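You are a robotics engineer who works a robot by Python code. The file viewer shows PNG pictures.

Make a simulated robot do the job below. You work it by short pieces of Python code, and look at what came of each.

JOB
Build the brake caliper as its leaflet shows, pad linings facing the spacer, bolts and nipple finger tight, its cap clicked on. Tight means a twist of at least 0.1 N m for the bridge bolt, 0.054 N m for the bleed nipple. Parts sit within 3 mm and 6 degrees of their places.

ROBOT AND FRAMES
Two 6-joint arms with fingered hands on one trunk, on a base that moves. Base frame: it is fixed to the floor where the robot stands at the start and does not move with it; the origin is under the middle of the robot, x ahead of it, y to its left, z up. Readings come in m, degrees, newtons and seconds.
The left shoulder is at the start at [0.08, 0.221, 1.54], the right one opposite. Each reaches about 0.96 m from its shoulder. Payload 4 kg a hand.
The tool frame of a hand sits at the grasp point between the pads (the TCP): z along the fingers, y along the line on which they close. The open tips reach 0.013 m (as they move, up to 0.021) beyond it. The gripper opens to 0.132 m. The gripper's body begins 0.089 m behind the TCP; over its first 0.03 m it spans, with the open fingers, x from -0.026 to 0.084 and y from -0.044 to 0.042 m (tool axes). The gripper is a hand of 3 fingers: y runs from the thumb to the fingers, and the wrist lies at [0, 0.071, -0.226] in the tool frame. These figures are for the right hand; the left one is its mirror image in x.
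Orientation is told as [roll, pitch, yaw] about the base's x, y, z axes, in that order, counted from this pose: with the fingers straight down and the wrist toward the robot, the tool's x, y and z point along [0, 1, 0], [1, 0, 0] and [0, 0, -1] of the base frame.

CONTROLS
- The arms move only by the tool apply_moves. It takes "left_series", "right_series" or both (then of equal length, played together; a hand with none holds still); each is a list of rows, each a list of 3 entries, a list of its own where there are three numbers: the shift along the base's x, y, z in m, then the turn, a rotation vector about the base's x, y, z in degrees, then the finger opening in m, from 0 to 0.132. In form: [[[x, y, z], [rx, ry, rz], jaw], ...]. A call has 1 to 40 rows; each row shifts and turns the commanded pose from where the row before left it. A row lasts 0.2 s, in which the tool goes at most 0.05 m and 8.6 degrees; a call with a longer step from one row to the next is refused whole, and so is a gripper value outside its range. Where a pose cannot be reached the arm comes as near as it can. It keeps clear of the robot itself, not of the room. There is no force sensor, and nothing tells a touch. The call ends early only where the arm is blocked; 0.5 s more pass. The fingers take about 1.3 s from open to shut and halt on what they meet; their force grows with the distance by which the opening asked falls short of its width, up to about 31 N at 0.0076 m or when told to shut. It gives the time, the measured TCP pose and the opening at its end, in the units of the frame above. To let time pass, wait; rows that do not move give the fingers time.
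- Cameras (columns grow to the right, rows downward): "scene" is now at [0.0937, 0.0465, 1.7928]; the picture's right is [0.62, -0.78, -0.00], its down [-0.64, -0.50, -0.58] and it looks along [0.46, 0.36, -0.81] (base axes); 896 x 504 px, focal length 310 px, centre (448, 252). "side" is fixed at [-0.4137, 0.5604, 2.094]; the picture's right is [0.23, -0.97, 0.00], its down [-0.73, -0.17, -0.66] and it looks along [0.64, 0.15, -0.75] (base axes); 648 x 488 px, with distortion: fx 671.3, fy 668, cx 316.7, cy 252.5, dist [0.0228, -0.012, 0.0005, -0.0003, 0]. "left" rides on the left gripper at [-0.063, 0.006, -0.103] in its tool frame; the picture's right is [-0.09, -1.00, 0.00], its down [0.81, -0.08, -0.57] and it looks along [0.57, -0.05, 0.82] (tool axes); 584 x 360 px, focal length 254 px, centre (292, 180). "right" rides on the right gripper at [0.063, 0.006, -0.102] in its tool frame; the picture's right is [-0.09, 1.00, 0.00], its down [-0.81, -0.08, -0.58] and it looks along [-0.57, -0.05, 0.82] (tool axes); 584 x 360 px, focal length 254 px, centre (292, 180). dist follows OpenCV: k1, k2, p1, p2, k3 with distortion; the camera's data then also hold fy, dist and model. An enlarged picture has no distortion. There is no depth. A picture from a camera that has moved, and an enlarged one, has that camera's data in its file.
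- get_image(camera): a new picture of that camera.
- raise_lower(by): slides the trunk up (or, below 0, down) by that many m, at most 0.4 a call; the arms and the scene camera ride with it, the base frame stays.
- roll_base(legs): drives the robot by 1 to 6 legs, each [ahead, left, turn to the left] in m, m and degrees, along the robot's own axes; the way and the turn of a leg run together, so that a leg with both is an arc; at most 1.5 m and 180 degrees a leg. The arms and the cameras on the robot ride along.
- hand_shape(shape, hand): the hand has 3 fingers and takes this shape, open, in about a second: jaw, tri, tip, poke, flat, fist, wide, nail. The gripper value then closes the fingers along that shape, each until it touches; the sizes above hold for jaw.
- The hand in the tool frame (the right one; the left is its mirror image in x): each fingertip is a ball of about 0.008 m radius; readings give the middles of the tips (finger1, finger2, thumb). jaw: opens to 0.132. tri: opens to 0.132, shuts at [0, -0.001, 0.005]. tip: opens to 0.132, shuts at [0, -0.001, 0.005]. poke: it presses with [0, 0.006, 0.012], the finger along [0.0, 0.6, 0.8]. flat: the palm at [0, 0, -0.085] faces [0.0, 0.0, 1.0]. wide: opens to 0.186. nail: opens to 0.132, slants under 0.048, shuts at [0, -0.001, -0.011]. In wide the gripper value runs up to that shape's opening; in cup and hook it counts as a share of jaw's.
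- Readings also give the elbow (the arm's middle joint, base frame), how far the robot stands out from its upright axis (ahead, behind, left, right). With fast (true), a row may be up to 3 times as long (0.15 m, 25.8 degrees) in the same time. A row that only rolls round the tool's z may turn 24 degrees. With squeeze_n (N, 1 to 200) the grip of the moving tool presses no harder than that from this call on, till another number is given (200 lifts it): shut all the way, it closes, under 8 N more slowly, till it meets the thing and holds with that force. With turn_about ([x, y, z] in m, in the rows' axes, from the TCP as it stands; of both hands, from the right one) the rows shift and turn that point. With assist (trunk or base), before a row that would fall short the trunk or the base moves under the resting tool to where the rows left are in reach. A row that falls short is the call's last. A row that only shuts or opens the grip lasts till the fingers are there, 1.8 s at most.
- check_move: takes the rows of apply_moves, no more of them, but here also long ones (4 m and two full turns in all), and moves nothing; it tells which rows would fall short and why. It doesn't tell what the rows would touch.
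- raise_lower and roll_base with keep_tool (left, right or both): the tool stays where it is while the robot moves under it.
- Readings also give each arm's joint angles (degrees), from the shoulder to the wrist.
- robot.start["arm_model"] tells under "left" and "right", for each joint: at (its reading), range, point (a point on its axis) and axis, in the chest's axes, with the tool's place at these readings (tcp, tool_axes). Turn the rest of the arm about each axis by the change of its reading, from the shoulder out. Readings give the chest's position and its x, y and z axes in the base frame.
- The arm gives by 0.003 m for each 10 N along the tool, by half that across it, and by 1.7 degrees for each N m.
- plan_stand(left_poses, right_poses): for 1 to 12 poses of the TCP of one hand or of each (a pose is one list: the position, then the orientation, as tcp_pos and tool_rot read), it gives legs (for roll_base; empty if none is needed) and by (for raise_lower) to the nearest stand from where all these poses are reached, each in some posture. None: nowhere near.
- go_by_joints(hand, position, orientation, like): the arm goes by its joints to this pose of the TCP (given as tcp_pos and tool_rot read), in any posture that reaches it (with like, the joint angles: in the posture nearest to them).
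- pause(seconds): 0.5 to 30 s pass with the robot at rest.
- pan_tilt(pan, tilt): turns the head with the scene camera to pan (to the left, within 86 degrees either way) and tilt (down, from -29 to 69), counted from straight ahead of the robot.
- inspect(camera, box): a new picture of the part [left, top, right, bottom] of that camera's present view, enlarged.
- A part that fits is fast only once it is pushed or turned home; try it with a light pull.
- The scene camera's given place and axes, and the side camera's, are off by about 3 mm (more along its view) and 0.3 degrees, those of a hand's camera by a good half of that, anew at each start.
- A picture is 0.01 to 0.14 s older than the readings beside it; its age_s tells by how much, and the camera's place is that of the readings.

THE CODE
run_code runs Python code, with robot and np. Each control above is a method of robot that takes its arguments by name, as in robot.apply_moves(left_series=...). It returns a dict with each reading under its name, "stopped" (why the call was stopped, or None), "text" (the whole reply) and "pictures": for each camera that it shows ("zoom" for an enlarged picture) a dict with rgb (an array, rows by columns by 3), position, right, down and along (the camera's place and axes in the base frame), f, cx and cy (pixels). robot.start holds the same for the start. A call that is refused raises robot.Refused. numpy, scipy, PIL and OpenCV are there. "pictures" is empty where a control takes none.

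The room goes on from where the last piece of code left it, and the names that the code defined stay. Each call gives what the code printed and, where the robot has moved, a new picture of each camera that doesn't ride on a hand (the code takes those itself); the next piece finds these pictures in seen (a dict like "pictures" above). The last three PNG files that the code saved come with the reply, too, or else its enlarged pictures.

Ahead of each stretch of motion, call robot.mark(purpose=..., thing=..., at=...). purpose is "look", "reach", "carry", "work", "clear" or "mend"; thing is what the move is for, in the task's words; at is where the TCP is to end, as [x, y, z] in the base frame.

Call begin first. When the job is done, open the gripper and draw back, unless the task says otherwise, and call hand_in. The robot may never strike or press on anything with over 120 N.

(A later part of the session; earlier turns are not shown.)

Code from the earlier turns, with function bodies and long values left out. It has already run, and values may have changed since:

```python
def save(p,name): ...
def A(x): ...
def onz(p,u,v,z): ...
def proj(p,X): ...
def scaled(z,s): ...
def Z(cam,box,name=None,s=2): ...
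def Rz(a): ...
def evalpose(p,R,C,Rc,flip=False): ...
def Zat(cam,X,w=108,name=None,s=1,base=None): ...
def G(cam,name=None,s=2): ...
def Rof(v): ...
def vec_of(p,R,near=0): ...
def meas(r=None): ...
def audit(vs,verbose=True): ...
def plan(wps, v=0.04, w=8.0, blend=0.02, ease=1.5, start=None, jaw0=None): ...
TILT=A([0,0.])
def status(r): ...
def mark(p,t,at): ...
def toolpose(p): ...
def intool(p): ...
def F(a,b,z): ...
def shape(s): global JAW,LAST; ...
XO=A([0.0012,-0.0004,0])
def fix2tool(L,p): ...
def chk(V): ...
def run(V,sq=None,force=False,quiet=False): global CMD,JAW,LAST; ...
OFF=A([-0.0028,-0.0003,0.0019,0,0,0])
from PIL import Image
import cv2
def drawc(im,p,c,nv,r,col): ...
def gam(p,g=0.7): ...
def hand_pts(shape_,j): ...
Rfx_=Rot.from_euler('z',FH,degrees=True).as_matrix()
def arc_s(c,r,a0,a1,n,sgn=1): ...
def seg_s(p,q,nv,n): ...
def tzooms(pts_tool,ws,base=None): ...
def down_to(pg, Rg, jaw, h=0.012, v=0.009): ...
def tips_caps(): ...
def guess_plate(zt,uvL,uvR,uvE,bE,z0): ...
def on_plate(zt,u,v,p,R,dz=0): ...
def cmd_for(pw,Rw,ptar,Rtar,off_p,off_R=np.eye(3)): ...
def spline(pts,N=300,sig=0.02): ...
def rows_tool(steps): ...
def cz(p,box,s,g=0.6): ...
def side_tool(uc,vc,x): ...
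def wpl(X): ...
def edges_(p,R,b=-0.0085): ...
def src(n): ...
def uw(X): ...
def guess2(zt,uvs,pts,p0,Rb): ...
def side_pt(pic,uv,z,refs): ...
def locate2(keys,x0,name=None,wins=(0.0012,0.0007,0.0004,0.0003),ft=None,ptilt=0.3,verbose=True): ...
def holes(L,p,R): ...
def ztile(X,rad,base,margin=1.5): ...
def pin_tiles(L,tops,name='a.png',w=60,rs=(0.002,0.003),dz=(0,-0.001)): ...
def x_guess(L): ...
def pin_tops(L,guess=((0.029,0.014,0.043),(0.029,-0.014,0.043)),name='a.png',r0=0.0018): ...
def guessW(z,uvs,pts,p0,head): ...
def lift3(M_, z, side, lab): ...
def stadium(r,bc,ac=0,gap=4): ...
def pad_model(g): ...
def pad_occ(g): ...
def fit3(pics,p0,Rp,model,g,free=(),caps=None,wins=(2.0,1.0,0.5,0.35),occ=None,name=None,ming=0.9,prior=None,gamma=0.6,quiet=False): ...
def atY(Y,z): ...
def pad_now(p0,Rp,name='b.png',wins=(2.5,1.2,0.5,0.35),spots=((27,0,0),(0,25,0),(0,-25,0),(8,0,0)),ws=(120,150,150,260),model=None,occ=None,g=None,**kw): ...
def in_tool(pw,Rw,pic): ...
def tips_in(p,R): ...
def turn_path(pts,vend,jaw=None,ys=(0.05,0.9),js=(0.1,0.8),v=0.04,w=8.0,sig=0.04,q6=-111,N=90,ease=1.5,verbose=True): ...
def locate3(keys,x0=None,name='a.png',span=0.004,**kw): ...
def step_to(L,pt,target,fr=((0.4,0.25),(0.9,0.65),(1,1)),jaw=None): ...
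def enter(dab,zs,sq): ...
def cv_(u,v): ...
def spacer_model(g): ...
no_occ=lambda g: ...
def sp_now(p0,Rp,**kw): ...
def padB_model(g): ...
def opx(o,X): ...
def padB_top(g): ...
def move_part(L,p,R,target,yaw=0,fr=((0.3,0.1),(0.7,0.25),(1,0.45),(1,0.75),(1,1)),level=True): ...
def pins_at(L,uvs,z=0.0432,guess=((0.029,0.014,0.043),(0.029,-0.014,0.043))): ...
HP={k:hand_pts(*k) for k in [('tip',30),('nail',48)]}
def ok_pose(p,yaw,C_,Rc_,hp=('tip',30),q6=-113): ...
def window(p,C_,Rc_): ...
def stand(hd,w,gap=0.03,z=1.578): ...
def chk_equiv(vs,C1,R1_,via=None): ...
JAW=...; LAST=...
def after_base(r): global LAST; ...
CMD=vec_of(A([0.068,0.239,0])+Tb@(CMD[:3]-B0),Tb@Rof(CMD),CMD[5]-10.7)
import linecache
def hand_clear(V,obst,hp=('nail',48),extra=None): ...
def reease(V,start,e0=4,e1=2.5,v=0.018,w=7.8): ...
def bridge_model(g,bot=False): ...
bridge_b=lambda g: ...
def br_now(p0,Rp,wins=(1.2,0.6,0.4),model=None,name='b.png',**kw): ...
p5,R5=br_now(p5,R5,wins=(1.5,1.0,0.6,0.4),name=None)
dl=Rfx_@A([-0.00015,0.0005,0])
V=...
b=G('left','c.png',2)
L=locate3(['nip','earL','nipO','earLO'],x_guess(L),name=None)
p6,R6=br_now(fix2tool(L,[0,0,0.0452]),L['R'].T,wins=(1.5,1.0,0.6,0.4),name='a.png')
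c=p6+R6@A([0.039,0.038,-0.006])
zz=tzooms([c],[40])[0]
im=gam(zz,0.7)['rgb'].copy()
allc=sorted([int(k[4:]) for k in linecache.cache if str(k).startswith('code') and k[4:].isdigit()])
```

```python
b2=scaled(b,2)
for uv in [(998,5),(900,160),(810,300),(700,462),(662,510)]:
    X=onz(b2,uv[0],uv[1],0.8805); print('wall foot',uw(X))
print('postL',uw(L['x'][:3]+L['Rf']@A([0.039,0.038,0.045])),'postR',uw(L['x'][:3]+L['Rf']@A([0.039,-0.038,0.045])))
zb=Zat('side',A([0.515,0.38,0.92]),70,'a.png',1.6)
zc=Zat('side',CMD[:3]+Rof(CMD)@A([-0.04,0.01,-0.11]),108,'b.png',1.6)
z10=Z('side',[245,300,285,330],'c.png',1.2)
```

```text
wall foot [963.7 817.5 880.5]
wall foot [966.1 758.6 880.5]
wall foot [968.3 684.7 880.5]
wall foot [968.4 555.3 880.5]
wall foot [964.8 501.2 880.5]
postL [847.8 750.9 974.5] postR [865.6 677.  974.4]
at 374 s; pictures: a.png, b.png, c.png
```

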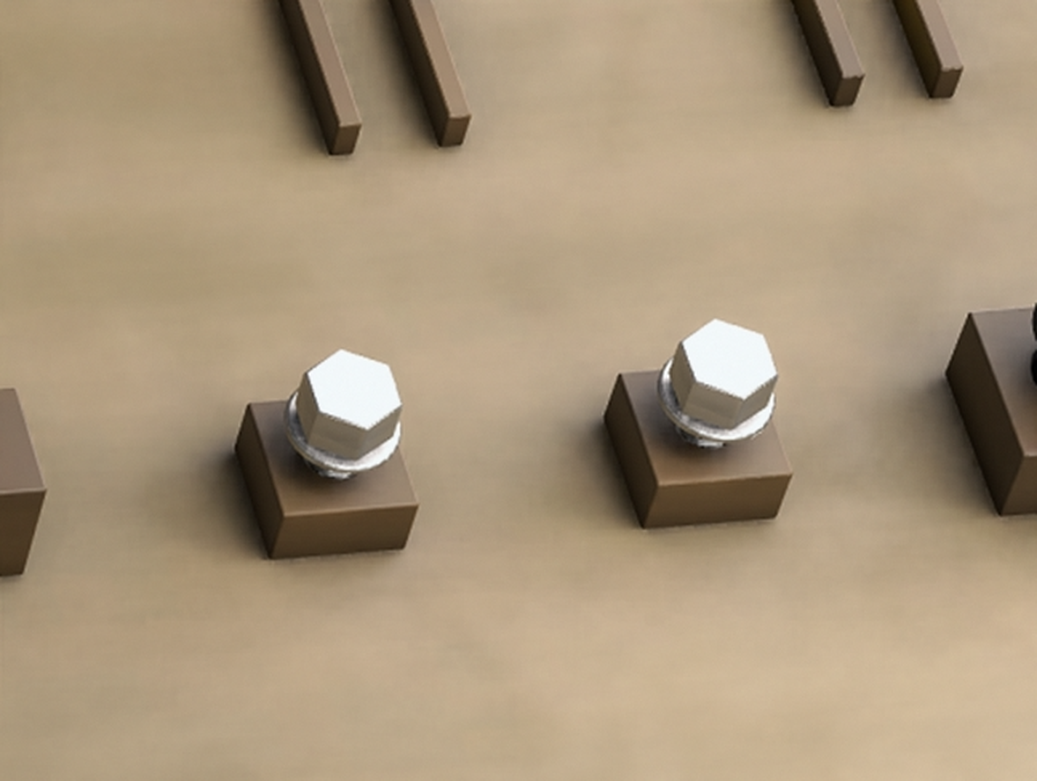

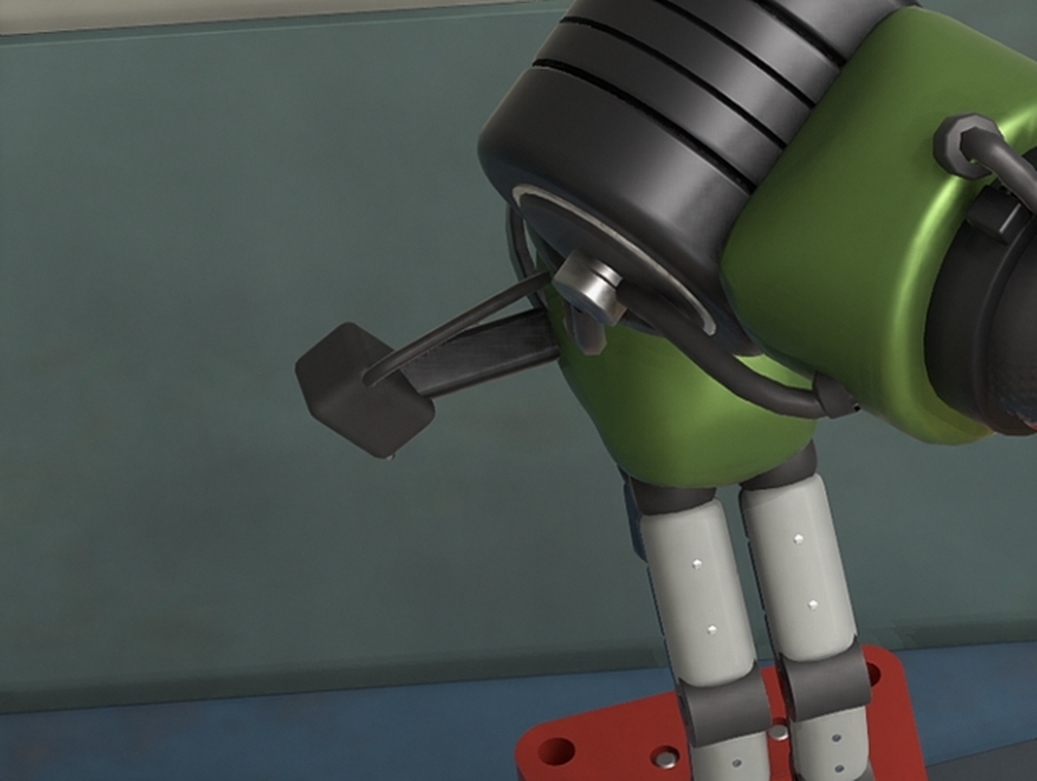

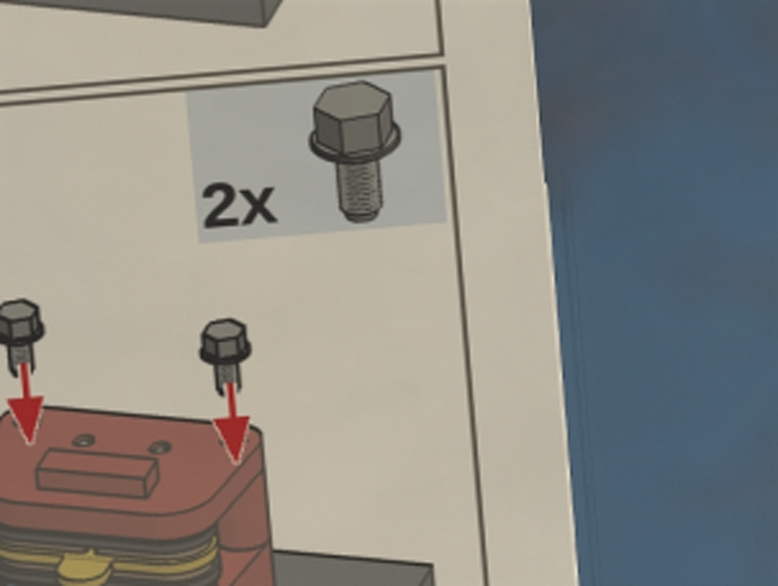

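```python
P_,r_=hand_pts('tip',26); P_[-4]=[-0.072,0.006,-0.113]; r_[-4]=0.017; HP[('tip',30)]=(P_,r_)
def window(p,C_,Rc_,ys=np.arange(60,260,5)):
    ok=[];q7=[]
    for y in ys:
        o,q=ok_pose(p,y,C_,Rc_); ok.append(o and q[3]>14); q7.append(q[6] if q is not None else 0)
    best=(0,0)
    for i in range(len(ys)):
        n=0
        while i+n<len(ys) and ok[i+n] and (n==0 or abs(q7[i+n]-q7[i+n-1])<90): n+=1
        if n>best[0]: best=(n,ys[i])
    return (best[0]-1)*5,best[1]
for hd in (-38,-33,-26,-18):
    for w in (0.29,0.32,0.35,0.38):
        s_=''
        for z_ in (1.578,1.555,1.535):
            C1,R1_=stand(hd,w,z=z_)
            s_+=' z%.3f L %3d@%3d R %3d@%3d |'%(z_,*window(F(0.039,0.038,0.062),C1,R1_),*window(F(0.039,-0.038,0.062),C1,R1_))
        print(hd,w,s_)
```

```text
-38 0.29  z1.578 L  75@155 R 100@125 | z1.555 L  85@145 R 110@115 | z1.535 L  90@140 R 115@105 |
-38 0.32  z1.578 L  85@140 R 110@110 | z1.555 L  95@130 R 125@ 95 | z1.535 L 105@120 R 135@ 85 |
-38 0.35  z1.578 L 105@120 R 135@ 85 | z1.555 L 115@110 R 130@ 85 | z1.535 L 130@ 95 R 115@100 |
-38 0.38  z1.578 L 125@100 R 130@ 85 | z1.555 L 140@ 80 R 120@ 95 | z1.535 L  75@100 R 110@105 |
-33 0.29  z1.578 L  80@150 R 100@120 | z1.555 L  85@140 R 110@110 | z1.535 L  95@130 R 125@ 95 |
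-33 0.32  z1.578 L  90@135 R 115@105 | z1.555 L 100@125 R 130@ 90 | z1.535 L 110@115 R 135@ 85 |
-33 0.35  z1.578 L 110@115 R 130@ 85 | z1.555 L 120@105 R 130@ 85 | z1.535 L 130@ 90 R 115@100 |
-33 0.38  z1.578 L 125@ 95 R 130@ 85 | z1.555 L 145@ 75 R 115@ 95 | z1.535 L  65@100 R 105@105 |
-26 0.29  z1.578 L  80@145 R 105@115 | z1.555 L  90@135 R 115@105 | z1.535 L 100@125 R 120@ 95 |
-26 0.32  z1.578 L  95@130 R 115@100 | z1.555 L 105@115 R 130@ 85 | z1.535 L 115@105 R 130@ 85 |
-26 0.35  z1.578 L 110@110 R 130@ 85 | z1.555 L 125@ 95 R 125@ 85 | z1.535 L 100@ 80 R 115@ 95 |
-26 0.38  z1.578 L 125@ 90 R 125@ 85 | z1.555 L 145@ 70 R 120@ 90 | z1.535 L  65@100 R 110@100 |
-18 0.29  z1.578 L  80@140 R 100@115 | z1.555 L  90@130 R 110@105 | z1.535 L 100@120 R 125@ 90 |
-18 0.32  z1.578 L  95@125 R 110@100 | z1.555 L 110@110 R 125@ 85 | z1.535 L 120@100 R 125@ 85 |
-18 0.35  z1.578 L 105@110 R 125@ 85 | z1.555 L 120@ 95 R 125@ 85 | z1.535 L 100@ 80 R 120@ 90 |
-18 0.38  z1.578 L 125@ 90 R 120@ 85 | z1.555 L 145@ 70 R 120@ 85 | z1.535 L  65@ 95 R 110@ 95 |
at 374 s; pictures: none, as the robot has not moved
```

```python
def hexfit(pic,uvs,z):
    X=np.array([onz(pic,u,v,z) for u,v in uvs]); c=X.mean(0); d=X-c; ang=np.arctan2(d[:,1],d[:,0])
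    a0=np.degrees(np.angle(np.exp(6j*ang).sum()))/6
    return c,np.linalg.norm(d,axis=1).mean(),(a0+30)%60
for uvs in ([(342,350),(389,364),(402,405),(368,429),(318,417),(301,378)],[(716,319),(763,332),(778,373),(744,399),(696,386),(680,345)]):
    print(hexfit(zb,uvs,0.929))
C3,R3_=stand(-33,0.375,z=1.5795); print(C3)
for nm,p in (('bolt1',[0.505,0.404,0.922]),('bolt2',[0.524,0.351,0.922]),('postL',F(0.039,0.038,0.062)),('postLhi',F(0.039,0.038,0.085)),('postR',F(0.039,-0.038,0.062))):
    print('%-8s'%nm,''.join('.' if ok_pose(A(p),y,C3,R3_)[0] else 'x' for y in range(0,260,10)))
for y in (80,100,120,140):
    for p in ([0.505,0.404,0.922],[0.524,0.351,0.922]):
        v=np.r_[p,0,0,y]; e=evalpose(v[:3],Rof(v),C3,R3_); print(y,e[0].round(0),(R3_.T@(e[3][3]-C3)).round(3))
print(LAST['right_tcp_pos'],LAST['right_elbow'],LAST['robot x, y, heading'])
```

```text
(array([0.5019, 0.4064, 0.929 ]), np.float64(0.007419666403952987), np.float64(51.75749370146457))
(array([0.5205, 0.3531, 0.929 ]), np.float64(0.007369513545822086), np.float64(51.524227644958955))
[0.0152 0.3989 1.5795]
bolt1    xxxx............x.........
bolt2    xxx............x..........
postL    xxxxxxxxxx.............x..
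postLhi  xxxxxxxx...............x..
postR    xxxxxxxxx.............x...
80 [ 21.  -8.   0.  95.  40. -86.  90.] [ 0.063  0.215 -0.376]
80 [ 13.  -3.   0.  90.  40. -81.  96.] [ 0.095  0.224 -0.376]
100 [ 20. -11.   0.  98.  38. -73. 106.] [ 0.041  0.207 -0.375]
100 [ 12.  -6.   0.  93.  36. -68. 113.] [ 0.072  0.219 -0.376]
120 [ 17. -14.   0. 101.  31. -59. 126.] [ 0.021  0.203 -0.372]
120 [  9.  -9.   0.  96.  27. -56. 135.] [ 0.054  0.217 -0.376]
140 [ 13. -16.   0. 102.  17. -49. 153.] [ 0.008  0.205 -0.37 ]
140 [  5. -11.   0.  97.  10. -48. 164.] [ 0.044  0.217 -0.375]
[0.5777, -0.0862, 1.0264] [0.3142, -0.0577, 1.3571] [0.0681, 0.2389, -32.9]
at 374 s; pictures: none, as the robot has not moved
```

```python
B0=A([0.0681,0.2389,0]); B1=np.r_[C3[:2]-[0.002,-0.0016],0]; d=B1-B0
pb1=A([0.5045,0.4035,0.921]); pre=np.r_[pb1[:2]-d[:2],0.962]
mark('reach','bridge bolt',pb1+[0,0,0.001])
shape('tri'); print(LAST['left_fingertips'])
V=plan([(0.575,0.76,1.02,185,0.07,0,0),(0.585,0.48,0.995,145,0.035,0,0),(*pre,111.7,0.026,0,0)],v=0.045,blend=0.08)
print(len(V),audit(V),chk(V))
leg=[float(round(x,4)) for x in (Rz(-32.9).T@d)[:2]]+[0.0]; print(leg)
```

```text
t 374.5 stop None | tcp [0.5643 0.9414 1.0155] tilt [-0.77  0.1 ] yaw 212.2 | meas-cmd mm [ 0.3  1.9 -0.9] [-0.39 -0.28 -0.31] | open 0.1313 trunk 1.5795
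[[-0.0117, 0.0732, 0.0056], [0.0121, 0.0731, 0.0048], [-0.0002, -0.0735, 0.0039]]
17 {'joint': (10.687, 0), 'elbow': (61.303, 0), 'leaf': (0.075, 0), 'camleaf': (0.137, 2), 'post': (0.068, 5), 'wall': (0.083, 0)} ok
[-0.1339, 0.1058, 0.0]
at 375 s; pictures: scene, side
```

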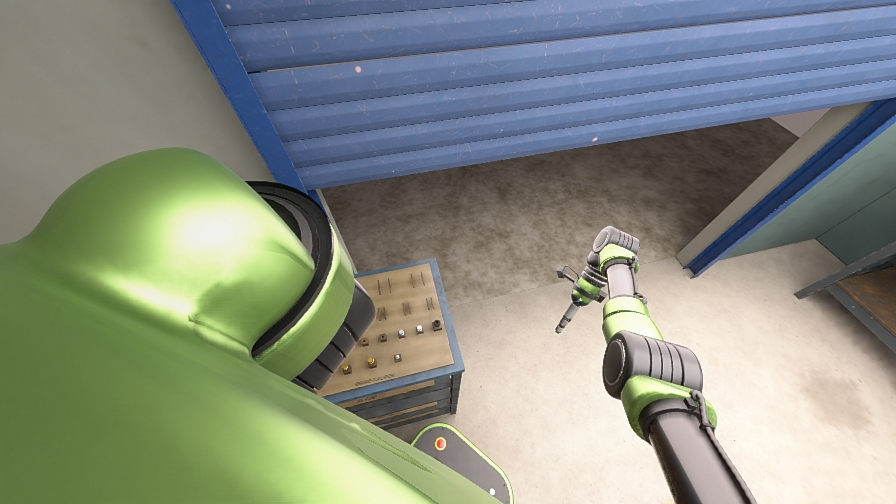

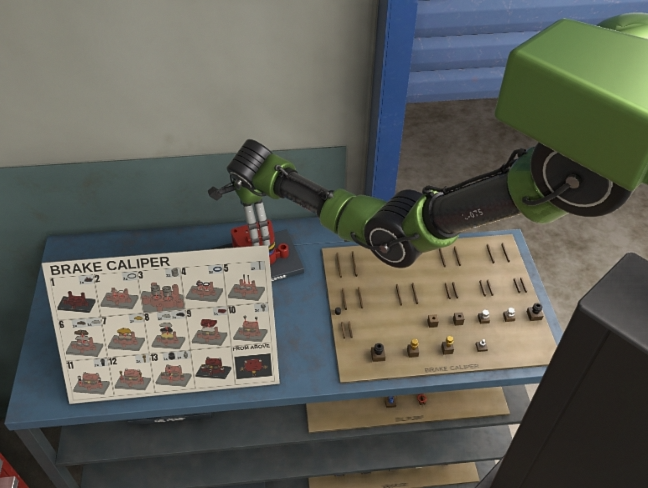

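```python
ps=robot.start['pictures']; print(ps.keys())
ims=[]
for k in ('scene','side'):
    p=ps[k]; im=p['rgb'].copy()
    for z_ in (0.0,0.25):
        for t_ in np.linspace(0,2*np.pi,80):
            X=B1+[0.33*np.cos(t_),0.33*np.sin(t_),z_]
            if (X-p['position'])@p['along']>0.1:
                u,v=proj(p,X); cv2.circle(im,(int(u),int(v)),1,(255,0,0) if z_ else (0,0,255),-1)
    Image.fromarray(cv2.resize(im,None,fx=1.3,fy=1.3)).save('a.png' if k=='scene' else 'b.png')
```

```text
dict_keys(['scene', 'right', 'left', 'side'])
at 375 s; pictures: a.png, b.png
```

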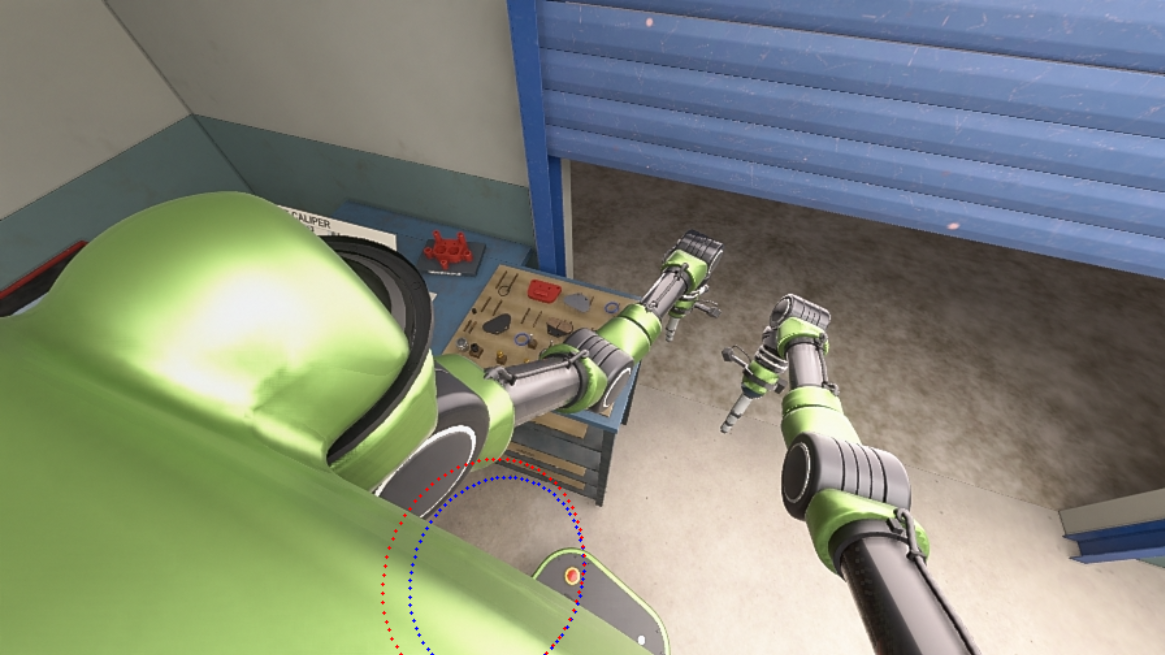

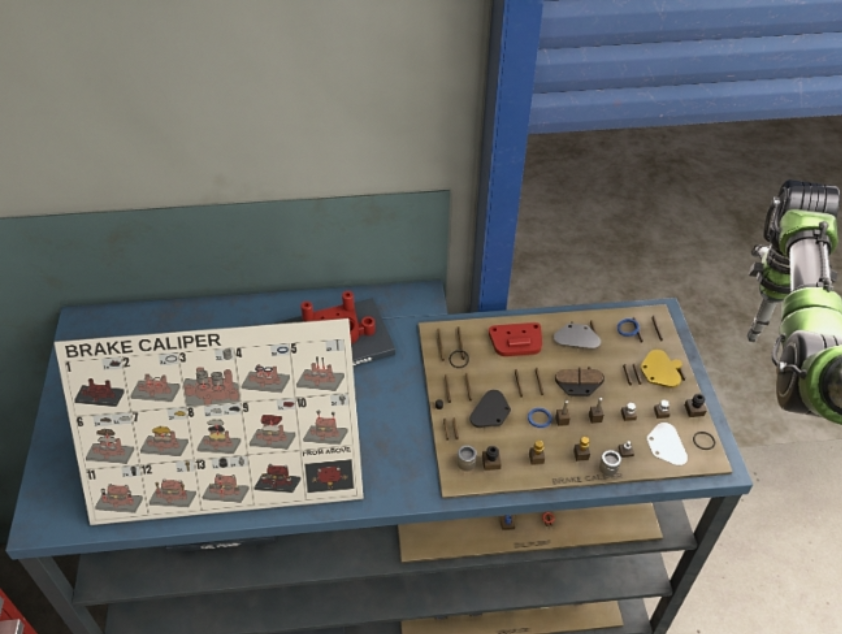

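```python
r=run(V,sq=15); print(LAST['left_fingertips'])
b=G('left'); im=scaled(b,2)['rgb'].copy(); b2=scaled(b,2)
for t_ in np.linspace(0,2*np.pi,120):
    X=B1+[0.33*np.cos(t_),0.33*np.sin(t_),0.0]
    if (X-b['position'])@b['along']>0.1:
        u,v=proj(b2,X); cv2.circle(im,(int(u),int(v)),2,(255,0,0),-1)
Image.fromarray(im).save('a.png')
```

```text
t 379.2 stop None | tcp [0.5598 0.2433 0.9618] tilt [-0.15  0.37] yaw 111.5 | meas-cmd mm [ 0.4  1.4 -0.2] [-0.15  0.37 -0.2 ] | open 0.0256 trunk 1.5776
[[-0.0118, 0.0222, 0.0054], [0.0116, 0.0208, 0.0046], [-0.0008, -0.0224, 0.0034]]
at 379 s; pictures: scene, side, a.png
```

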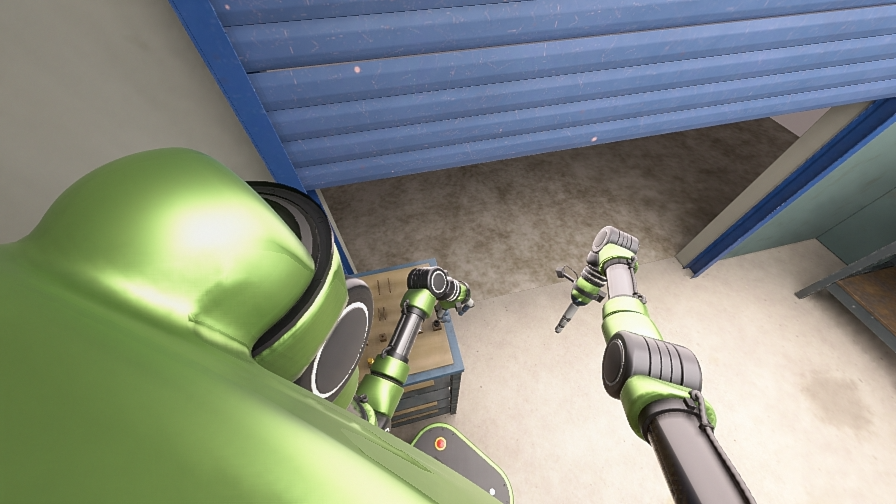

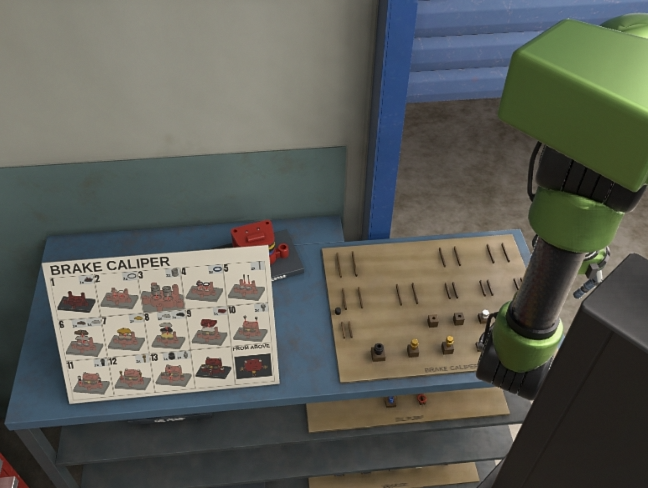

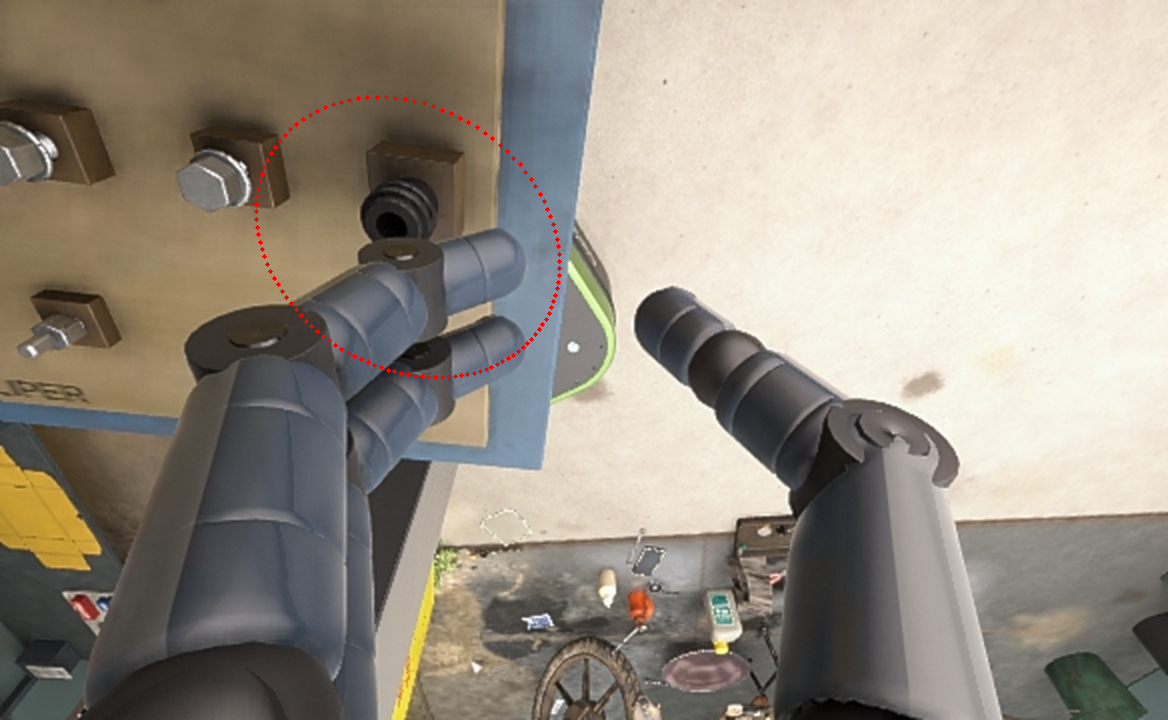

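```python
h0=A(LAST['robot x, y, heading']); 
r=robot.roll_base(legs=[leg]); m=after_base(r); h1=A(r['robot x, y, heading'])
def cmd_after_base(h0,h1):
    Tb=Rz(h1[2]-h0[2]); return vec_of(np.r_[h1[:2],0]+Tb@(CMD[:3]-np.r_[h0[:2],0]),Tb@Rof(CMD),CMD[5]+h1[2]-h0[2])
CMD=cmd_after_base(h0,h1); status(LAST); print(uw(np.r_[h1[:2],0]))
b=G('left','a.png',2)
zb1=Zat('left',pb1-[0,0,0.008],98,'b.png',2,base=b)
```

```text
None [0.0117, 0.3983, -33.0] [  0.504    0.4087   0.9619  -0.2396   0.3355 111.4997]
t 381.2 stop None | tcp [0.504  0.4087 0.9619] tilt [-0.24  0.34] yaw 111.5 | meas-cmd mm [ 1.   8.2 -0.1] [-0.24  0.34 -0.1 ] | open 0.0256 trunk 1.579
[139.1 373.4   0. ]
at 381 s; pictures: scene, side, a.png, b.png
```

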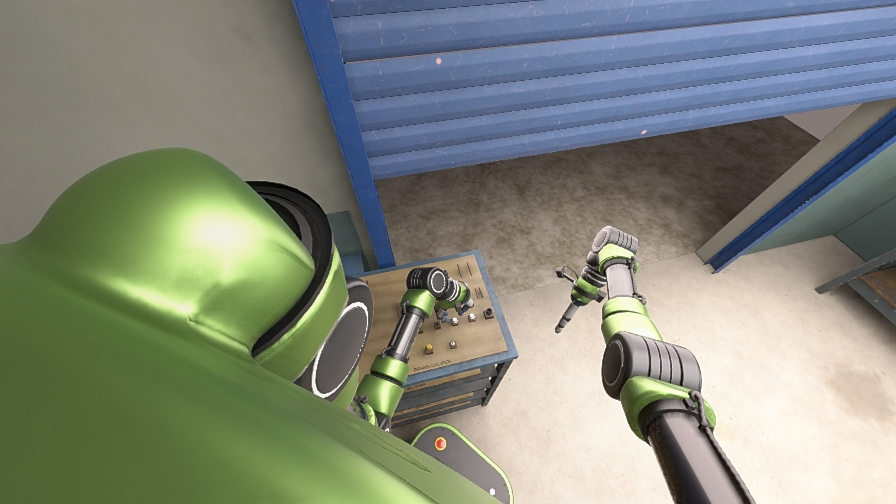

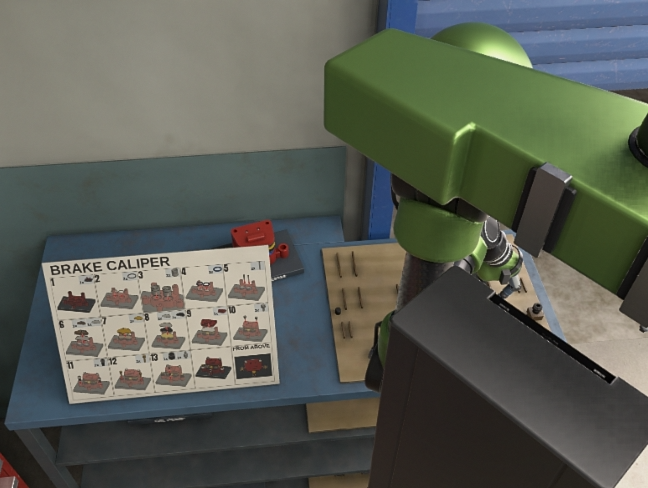

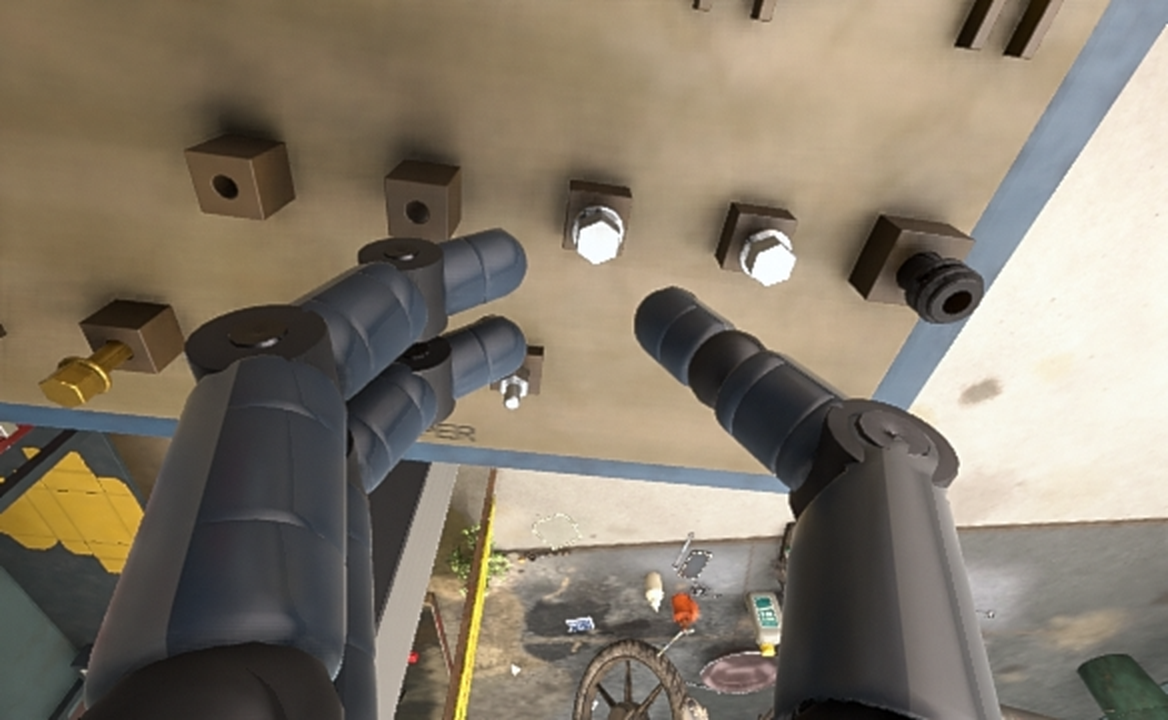

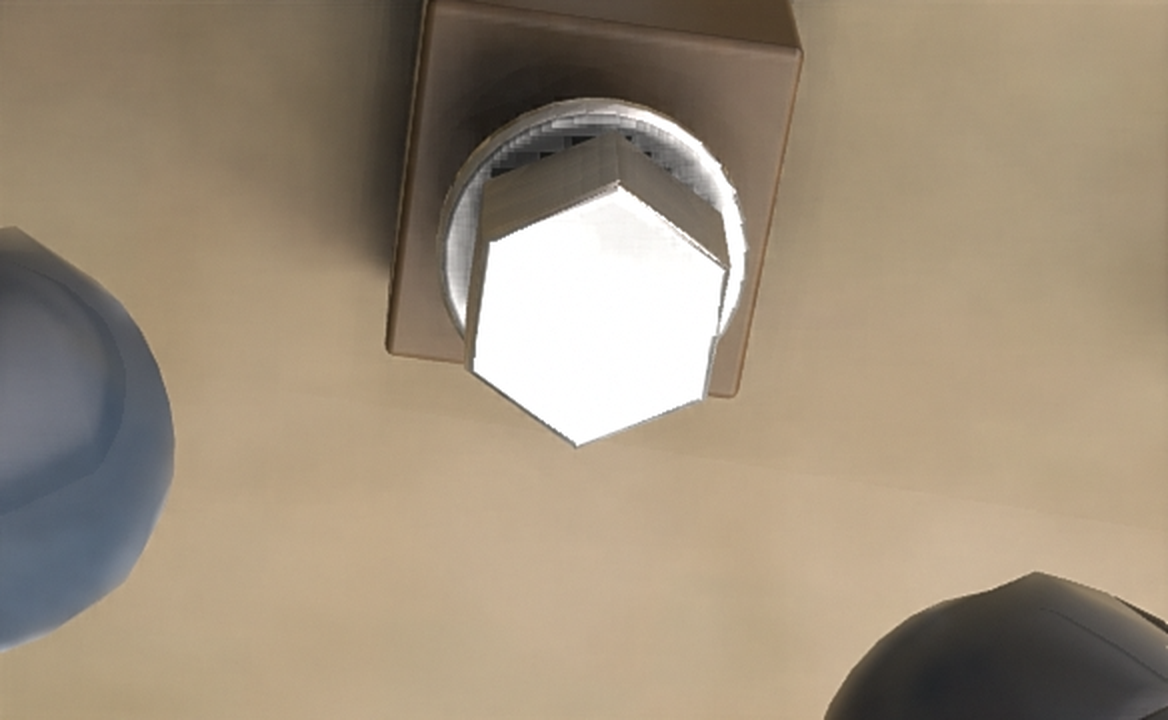

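```python
CMD[:3]=meas(LAST)[:3]-A([0,0.0015,0])
def hex_pts(R,n=7,trim=0.15):
    out=[]
    for k in range(6):
        a=np.radians(60*k); nv=A([np.cos(a),np.sin(a)]); tv_=A([-nv[1],nv[0]]); ap=R*np.cos(np.pi/6)
        out.append(seg_s(ap*nv-tv_*R*(0.5-trim),ap*nv+tv_*R*(0.5-trim),nv,n))
    return np.vstack(out)
def bolt_model(g):
    R,rf,h,tf=g[:4]; H=hex_pts(R); Cf=arc_s((0,0),rf,0,355,60)
    parts=[lift3(H,0,1,'top'),lift3(hex_pts(R-0.3),0,-1,'top'),lift3(Cf,-h-tf,-1,'fl')]
    return np.vstack([x for x,_ in parts]),np.array(sum([l for _,l in parts],[]))
zt=tzooms([in_tool(pb1-[0,0,0.002],np.eye(3),b)[0]],[98])[0]
pT,RT=toolpose(b); zbt=intool(zb1)
vs=[(617,187),(726,268),(703,400),(578,446),(470,368),(492,241)]
for z_ in (0.038,0.040,0.042,0.044):
    c,R_,a0=hexfit(zbt,vs,z_); print(z_,(c*1000).round(2),round(R_*1000,3),round(a0,1),uw(pT+RT@c))
# block: top corners and a bottom corner
for z_ in (0.898,0.9,0.902):
    X=np.array([onz(zb1,u,v,z_) for u,v in ((387,352),(740,397),(803,48),(425,0))]); print(z_,np.linalg.norm(np.diff(X,axis=0),axis=1).round(4),uw(X.mean(0)))
b2=scaled(b,2); X0=onz(b2,571,181,0.8875); X1=onz(b2,631,187,0.8875); print(np.linalg.norm(X0-X1),uw(X0),uw(X1))
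```

```text
0.038 [-6.22 -3.64 38.  ] 6.7 32.3 [614.3 220.6 924.6]
0.04 [-5.42 -3.78 40.  ] 6.795 32.3 [613.5 220.5 922.6]
0.042 [-4.61 -3.91 42.  ] 6.89 32.3 [612.7 220.3 920.6]
0.044 [-3.8  -4.05 44.  ] 6.985 32.3 [611.9 220.1 918.6]
0.898 [0.021  0.0208 0.021 ] [610.2 219.8 898. ]
0.9 [0.0207 0.0205 0.0207] [611. 220. 900.]
0.902 [0.0205 0.0203 0.0205] [611.7 220.1 902. ]
0.02076985910313356 [620.3 230.3 887.5] [621.2 209.5 887.5]
at 381 s; pictures: 2091_zoom.png
```

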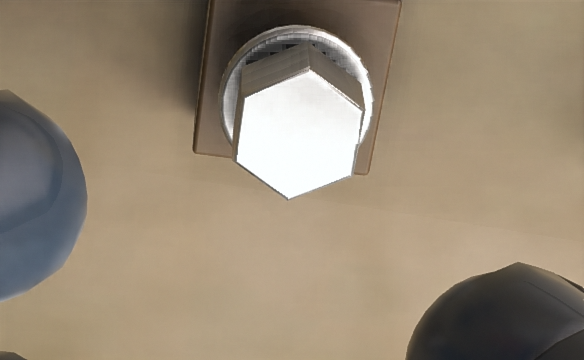

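```python
vs_prev=(zb1,vs); cmd_prev=CMD.copy(); zbt_prev=zbt
c,R_,a0=hexfit(zbt,vs,0.0495); print(c,a0)
ptb=A([0.0003,0.0035,0.0005])
d=Rof(CMD)@(c-ptb-[0,0,0.014]); dy=-(a0-30)
V=down_to(CMD[:3]+d,Rz(dy)@Rof(CMD),0.022,h=0.012,v=0.012); print(V.round(4))
r=run(V,sq=8); print(LAST['left_fingertips'])
zbt=tzooms([ptb+[0,0,0.020]],[98])[0]; zbt=scaled(zbt,2); save(gam(zbt,0.8),'a.png')
```

```text
[-0.0016 -0.0044  0.0495] 32.278269185630535
[[  0.5048   0.4061   0.9582   0.       0.     111.2311   0.0254]
 [  0.5066   0.4035   0.9492   0.       0.     110.3456   0.0238]
 [  0.5084   0.401    0.9403   0.       0.     109.4596   0.0222]
 [  0.5087   0.4005   0.9309   0.       0.     109.3217   0.022 ]
 [  0.5087   0.4005   0.9269   0.       0.     109.3217   0.022 ]]
t 382.6 stop None | tcp [0.5104 0.3997 0.9269] tilt [-0.07  0.5 ] yaw 109.3 | meas-cmd mm [ 1.7 -0.8 -0. ] [-0.07  0.5  -0.02] | open 0.0218 trunk 1.5787
[[-0.0119, 0.0192, 0.005], [0.0119, 0.0193, 0.005], [0.0001, -0.0207, 0.0036]]
at 383 s; pictures: scene, side, a.png
```

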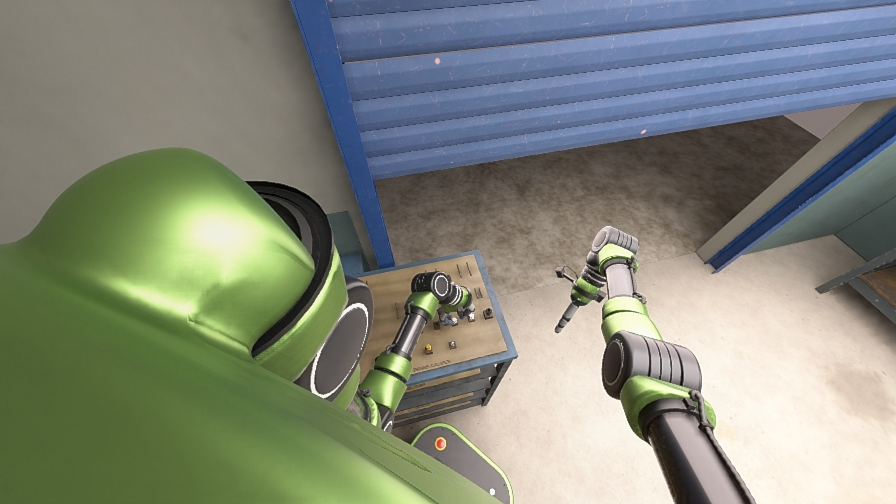

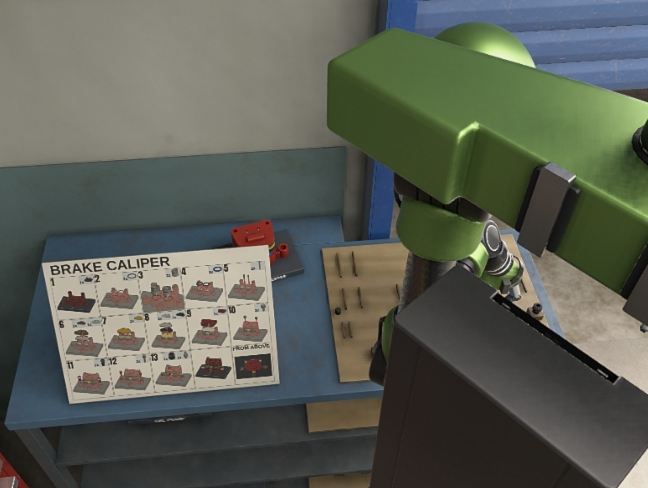

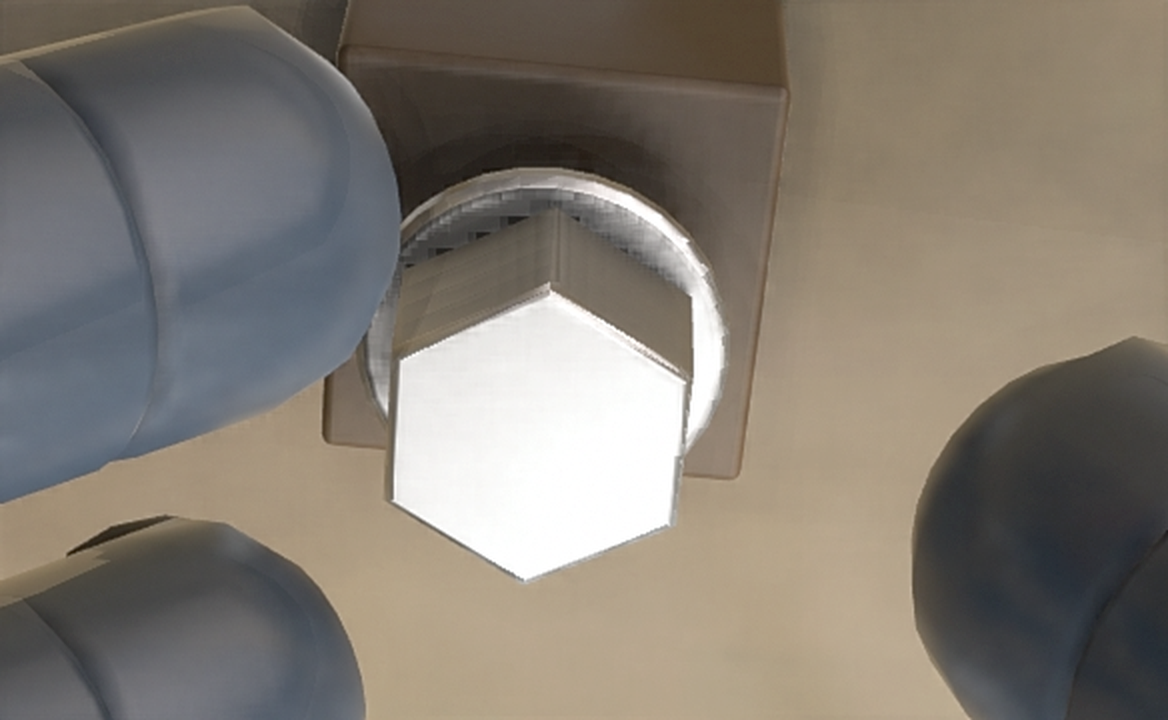

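```python
vs2=[(550,289),(686,379),(673,525),(526,581),(391,500),(399,357)]
for z_ in (0.013,0.0145,0.016,0.018):
    c,R_,a0=hexfit(zbt,vs2,z_); c1,R1_,_=hexfit(zbt_prev,vs,z_+0.035); print(z_,(c*1000).round(2),round(R_*1000,3),round(a0,1),'| prev',round(R1_*1000,3),(Rof(CMD).T@(cmd_prev[:3]+Rof(cmd_prev)@c1-CMD[:3])*1000).round(2))
# block top
for z_ in (0.027,0.029,0.031):
    X=np.array([onz(zbt,u,v,z_) for u,v in ((324,443),(741,479),(789,88),(340,44))]); print(z_,np.linalg.norm(np.diff(X,axis=0),axis=1).round(4),(X.mean(0)*1000).round(2))
for z_ in (0.021,0.022,0.023,0.024,0.025): print('hex base vertex',z_,(onz(zbt,557,208,z_)*1000).round(2),(onz(zbt,692,298,z_)*1000).round(2))
print((onz(zbt,550,285,0.0147)*1000).round(2),(onz(zbt,689,379,0.0147)*1000).round(2))
```

```text
0.013 [ 0.6  5.6 13. ] 7.218 30.1 | prev 7.175 [-0.16  3.61 13.  ]
0.0145 [ 1.42  5.6  14.5 ] 7.312 30.1 | prev 7.246 [ 0.44  3.49 14.5 ]
0.016 [ 2.25  5.59 16.  ] 7.405 30.1 | prev 7.318 [ 1.04  3.36 16.  ]
0.018 [ 3.35  5.59 18.  ] 7.529 30.1 | prev 7.413 [ 1.84  3.19 18.  ]
0.027 [0.0206 0.0204 0.0204] [-0.79  5.65 27.  ]
0.029 [0.0209 0.0207 0.0207] [ 0.17  5.64 29.  ]
0.031 [0.0212 0.0211 0.0211] [ 1.13  5.64 31.  ]
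hex base vertex 0.021 [-6.8   5.52 21.  ] [-2.98 -0.89 21.  ]
hex base vertex 0.022 [-6.35  5.52 22.  ] [-2.49 -0.95 22.  ]
hex base vertex 0.023 [-5.89  5.51 23.  ] [-2.01 -1.01 23.  ]
hex base vertex 0.024 [-5.44  5.51 24.  ] [-1.52 -1.06 24.  ]
hex base vertex 0.025 [-4.98  5.5  25.  ] [-1.03 -1.12 25.  ]
[-6.08  5.59 14.7 ] [-2.14 -0.8  14.7 ]
at 383 s; pictures: none, as the robot has not moved
```

```python
c,R_,a0=hexfit(zbt,vs2,0.0126); ptb=A([0.0003,0.0038,0.0017])
d=Rof(CMD)@(c-ptb); print(d)
V=np.array([np.r_[CMD[:3]+d*A([f1,f1,f2]),CMD[3:],j] for f1,f2,j in ((0.6,0.3,0.021),(1,0.7,0.02),(1,1,0.019))])
r=run(V,sq=8)
def bz(name='a.png',c=(0.0003,0.0038,0.008),w=110,g=0.8):
    z=scaled(tzooms([A(c)],[w])[0],2)
    if name: save(gam(z,g),name)
    return z
z1=bz('a.png'); print(LAST['left_fingertips'])
```

```text
[-0.0007  0.0017 -0.0109]
t 383.7 stop None | tcp [0.5082 0.4007 0.917 ] tilt [-0.07  0.5 ] yaw 109.3 | meas-cmd mm [ 0.2 -1.5  1. ] [-0.07  0.5  -0.02] | open 0.0194 trunk 1.5787
[[-0.0118, 0.0175, 0.0048], [0.0119, 0.0182, 0.0048], [-0.0004, -0.0194, 0.0046]]
at 384 s; pictures: scene, side, a.png
```

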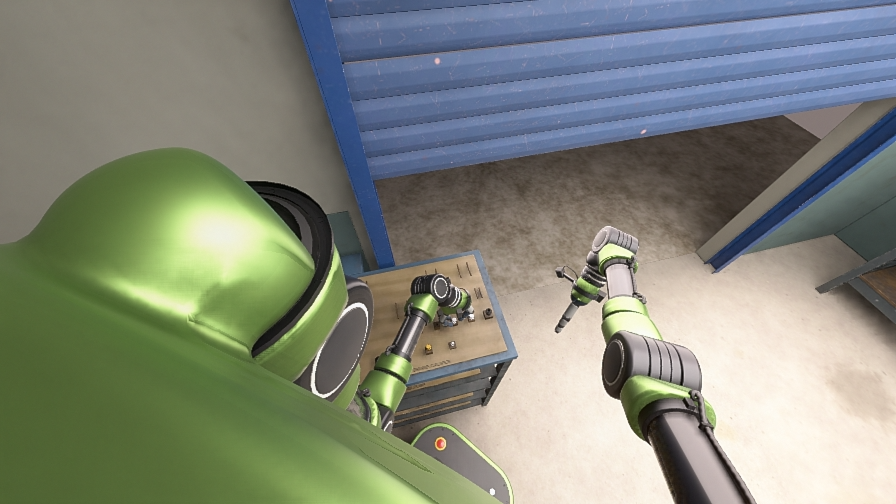

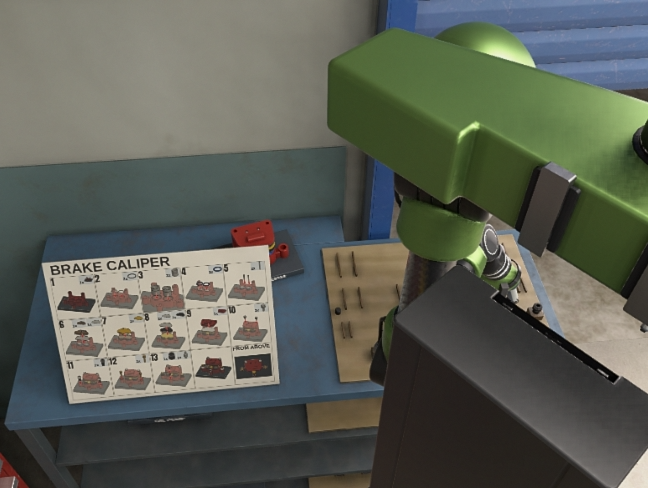

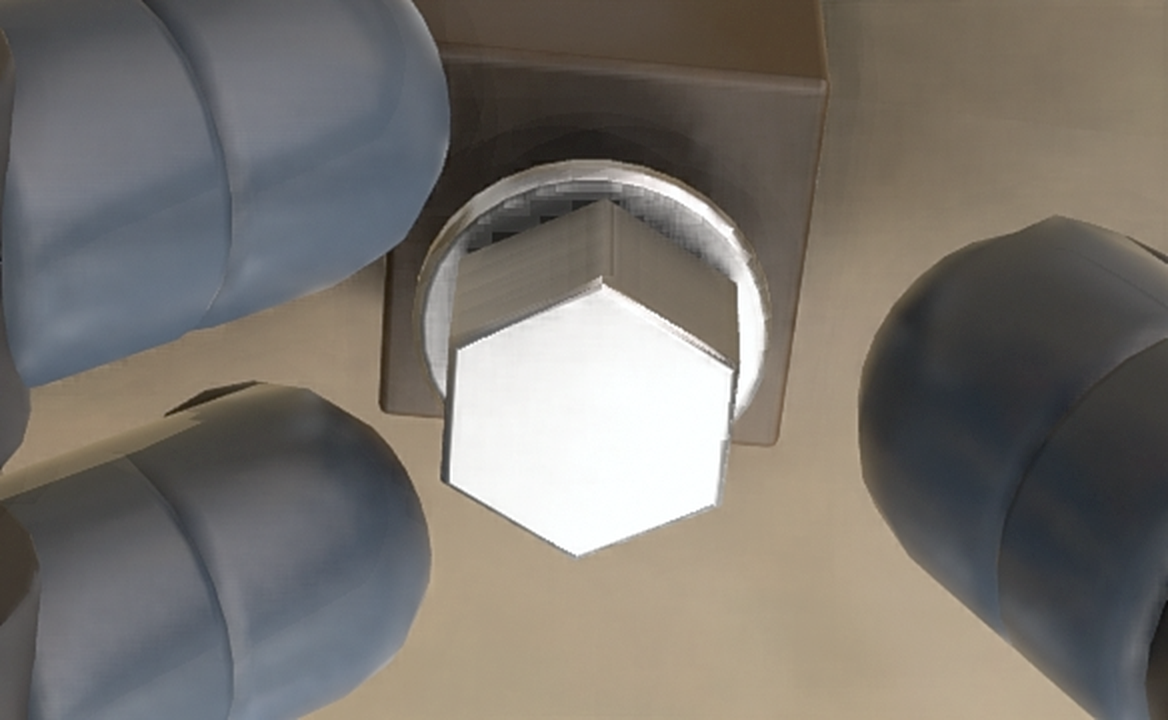

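```python
def hex_depth(pic,vs,R=0.0072):
    zs_=np.linspace(-0.01,0.06,141); rr=[hexfit(pic,vs,z_)[1] for z_ in zs_]; z_=np.interp(R,rr,zs_); c,_,a0=hexfit(pic,vs,z_); print('top',(c*1000).round(2),'flat',round(a0,1)); return c,a0
c,a0=hex_depth(z1,[(602,283),(733,370),(717,505),(577,555),(449,483),(456,349)])
print(hexfit(z1,[(602,283),(733,370),(717,505),(577,555),(449,483),(456,349)],0.002))
V=rows_tool([(0,0,0,0.013),(0,0,0,0.008),(0,0,0,0.0),(0,0,0,0.0)])
r=run(V,sq=8); print(LAST['left_fingertips'])
z2=bz('a.png')
```

```text
top [0.52 3.6  2.31] flat 30.0
(array([0.0003, 0.0036, 0.002 ]), np.float64(0.007178914952667072), np.float64(29.997352471092178))
t 385.9 stop None | tcp [0.5091 0.4018 0.9167] tilt [-0.04  0.41] yaw 109.3 | meas-cmd mm [ 1.1 -0.4  0.7] [-0.04  0.41 -0.02] | open 0.0036 trunk 1.5787
[[-0.0121, 0.0062, 0.0038], [0.0121, 0.011, 0.0049], [0.0, -0.0101, 0.0036]]
at 386 s; pictures: scene, side, a.png
```

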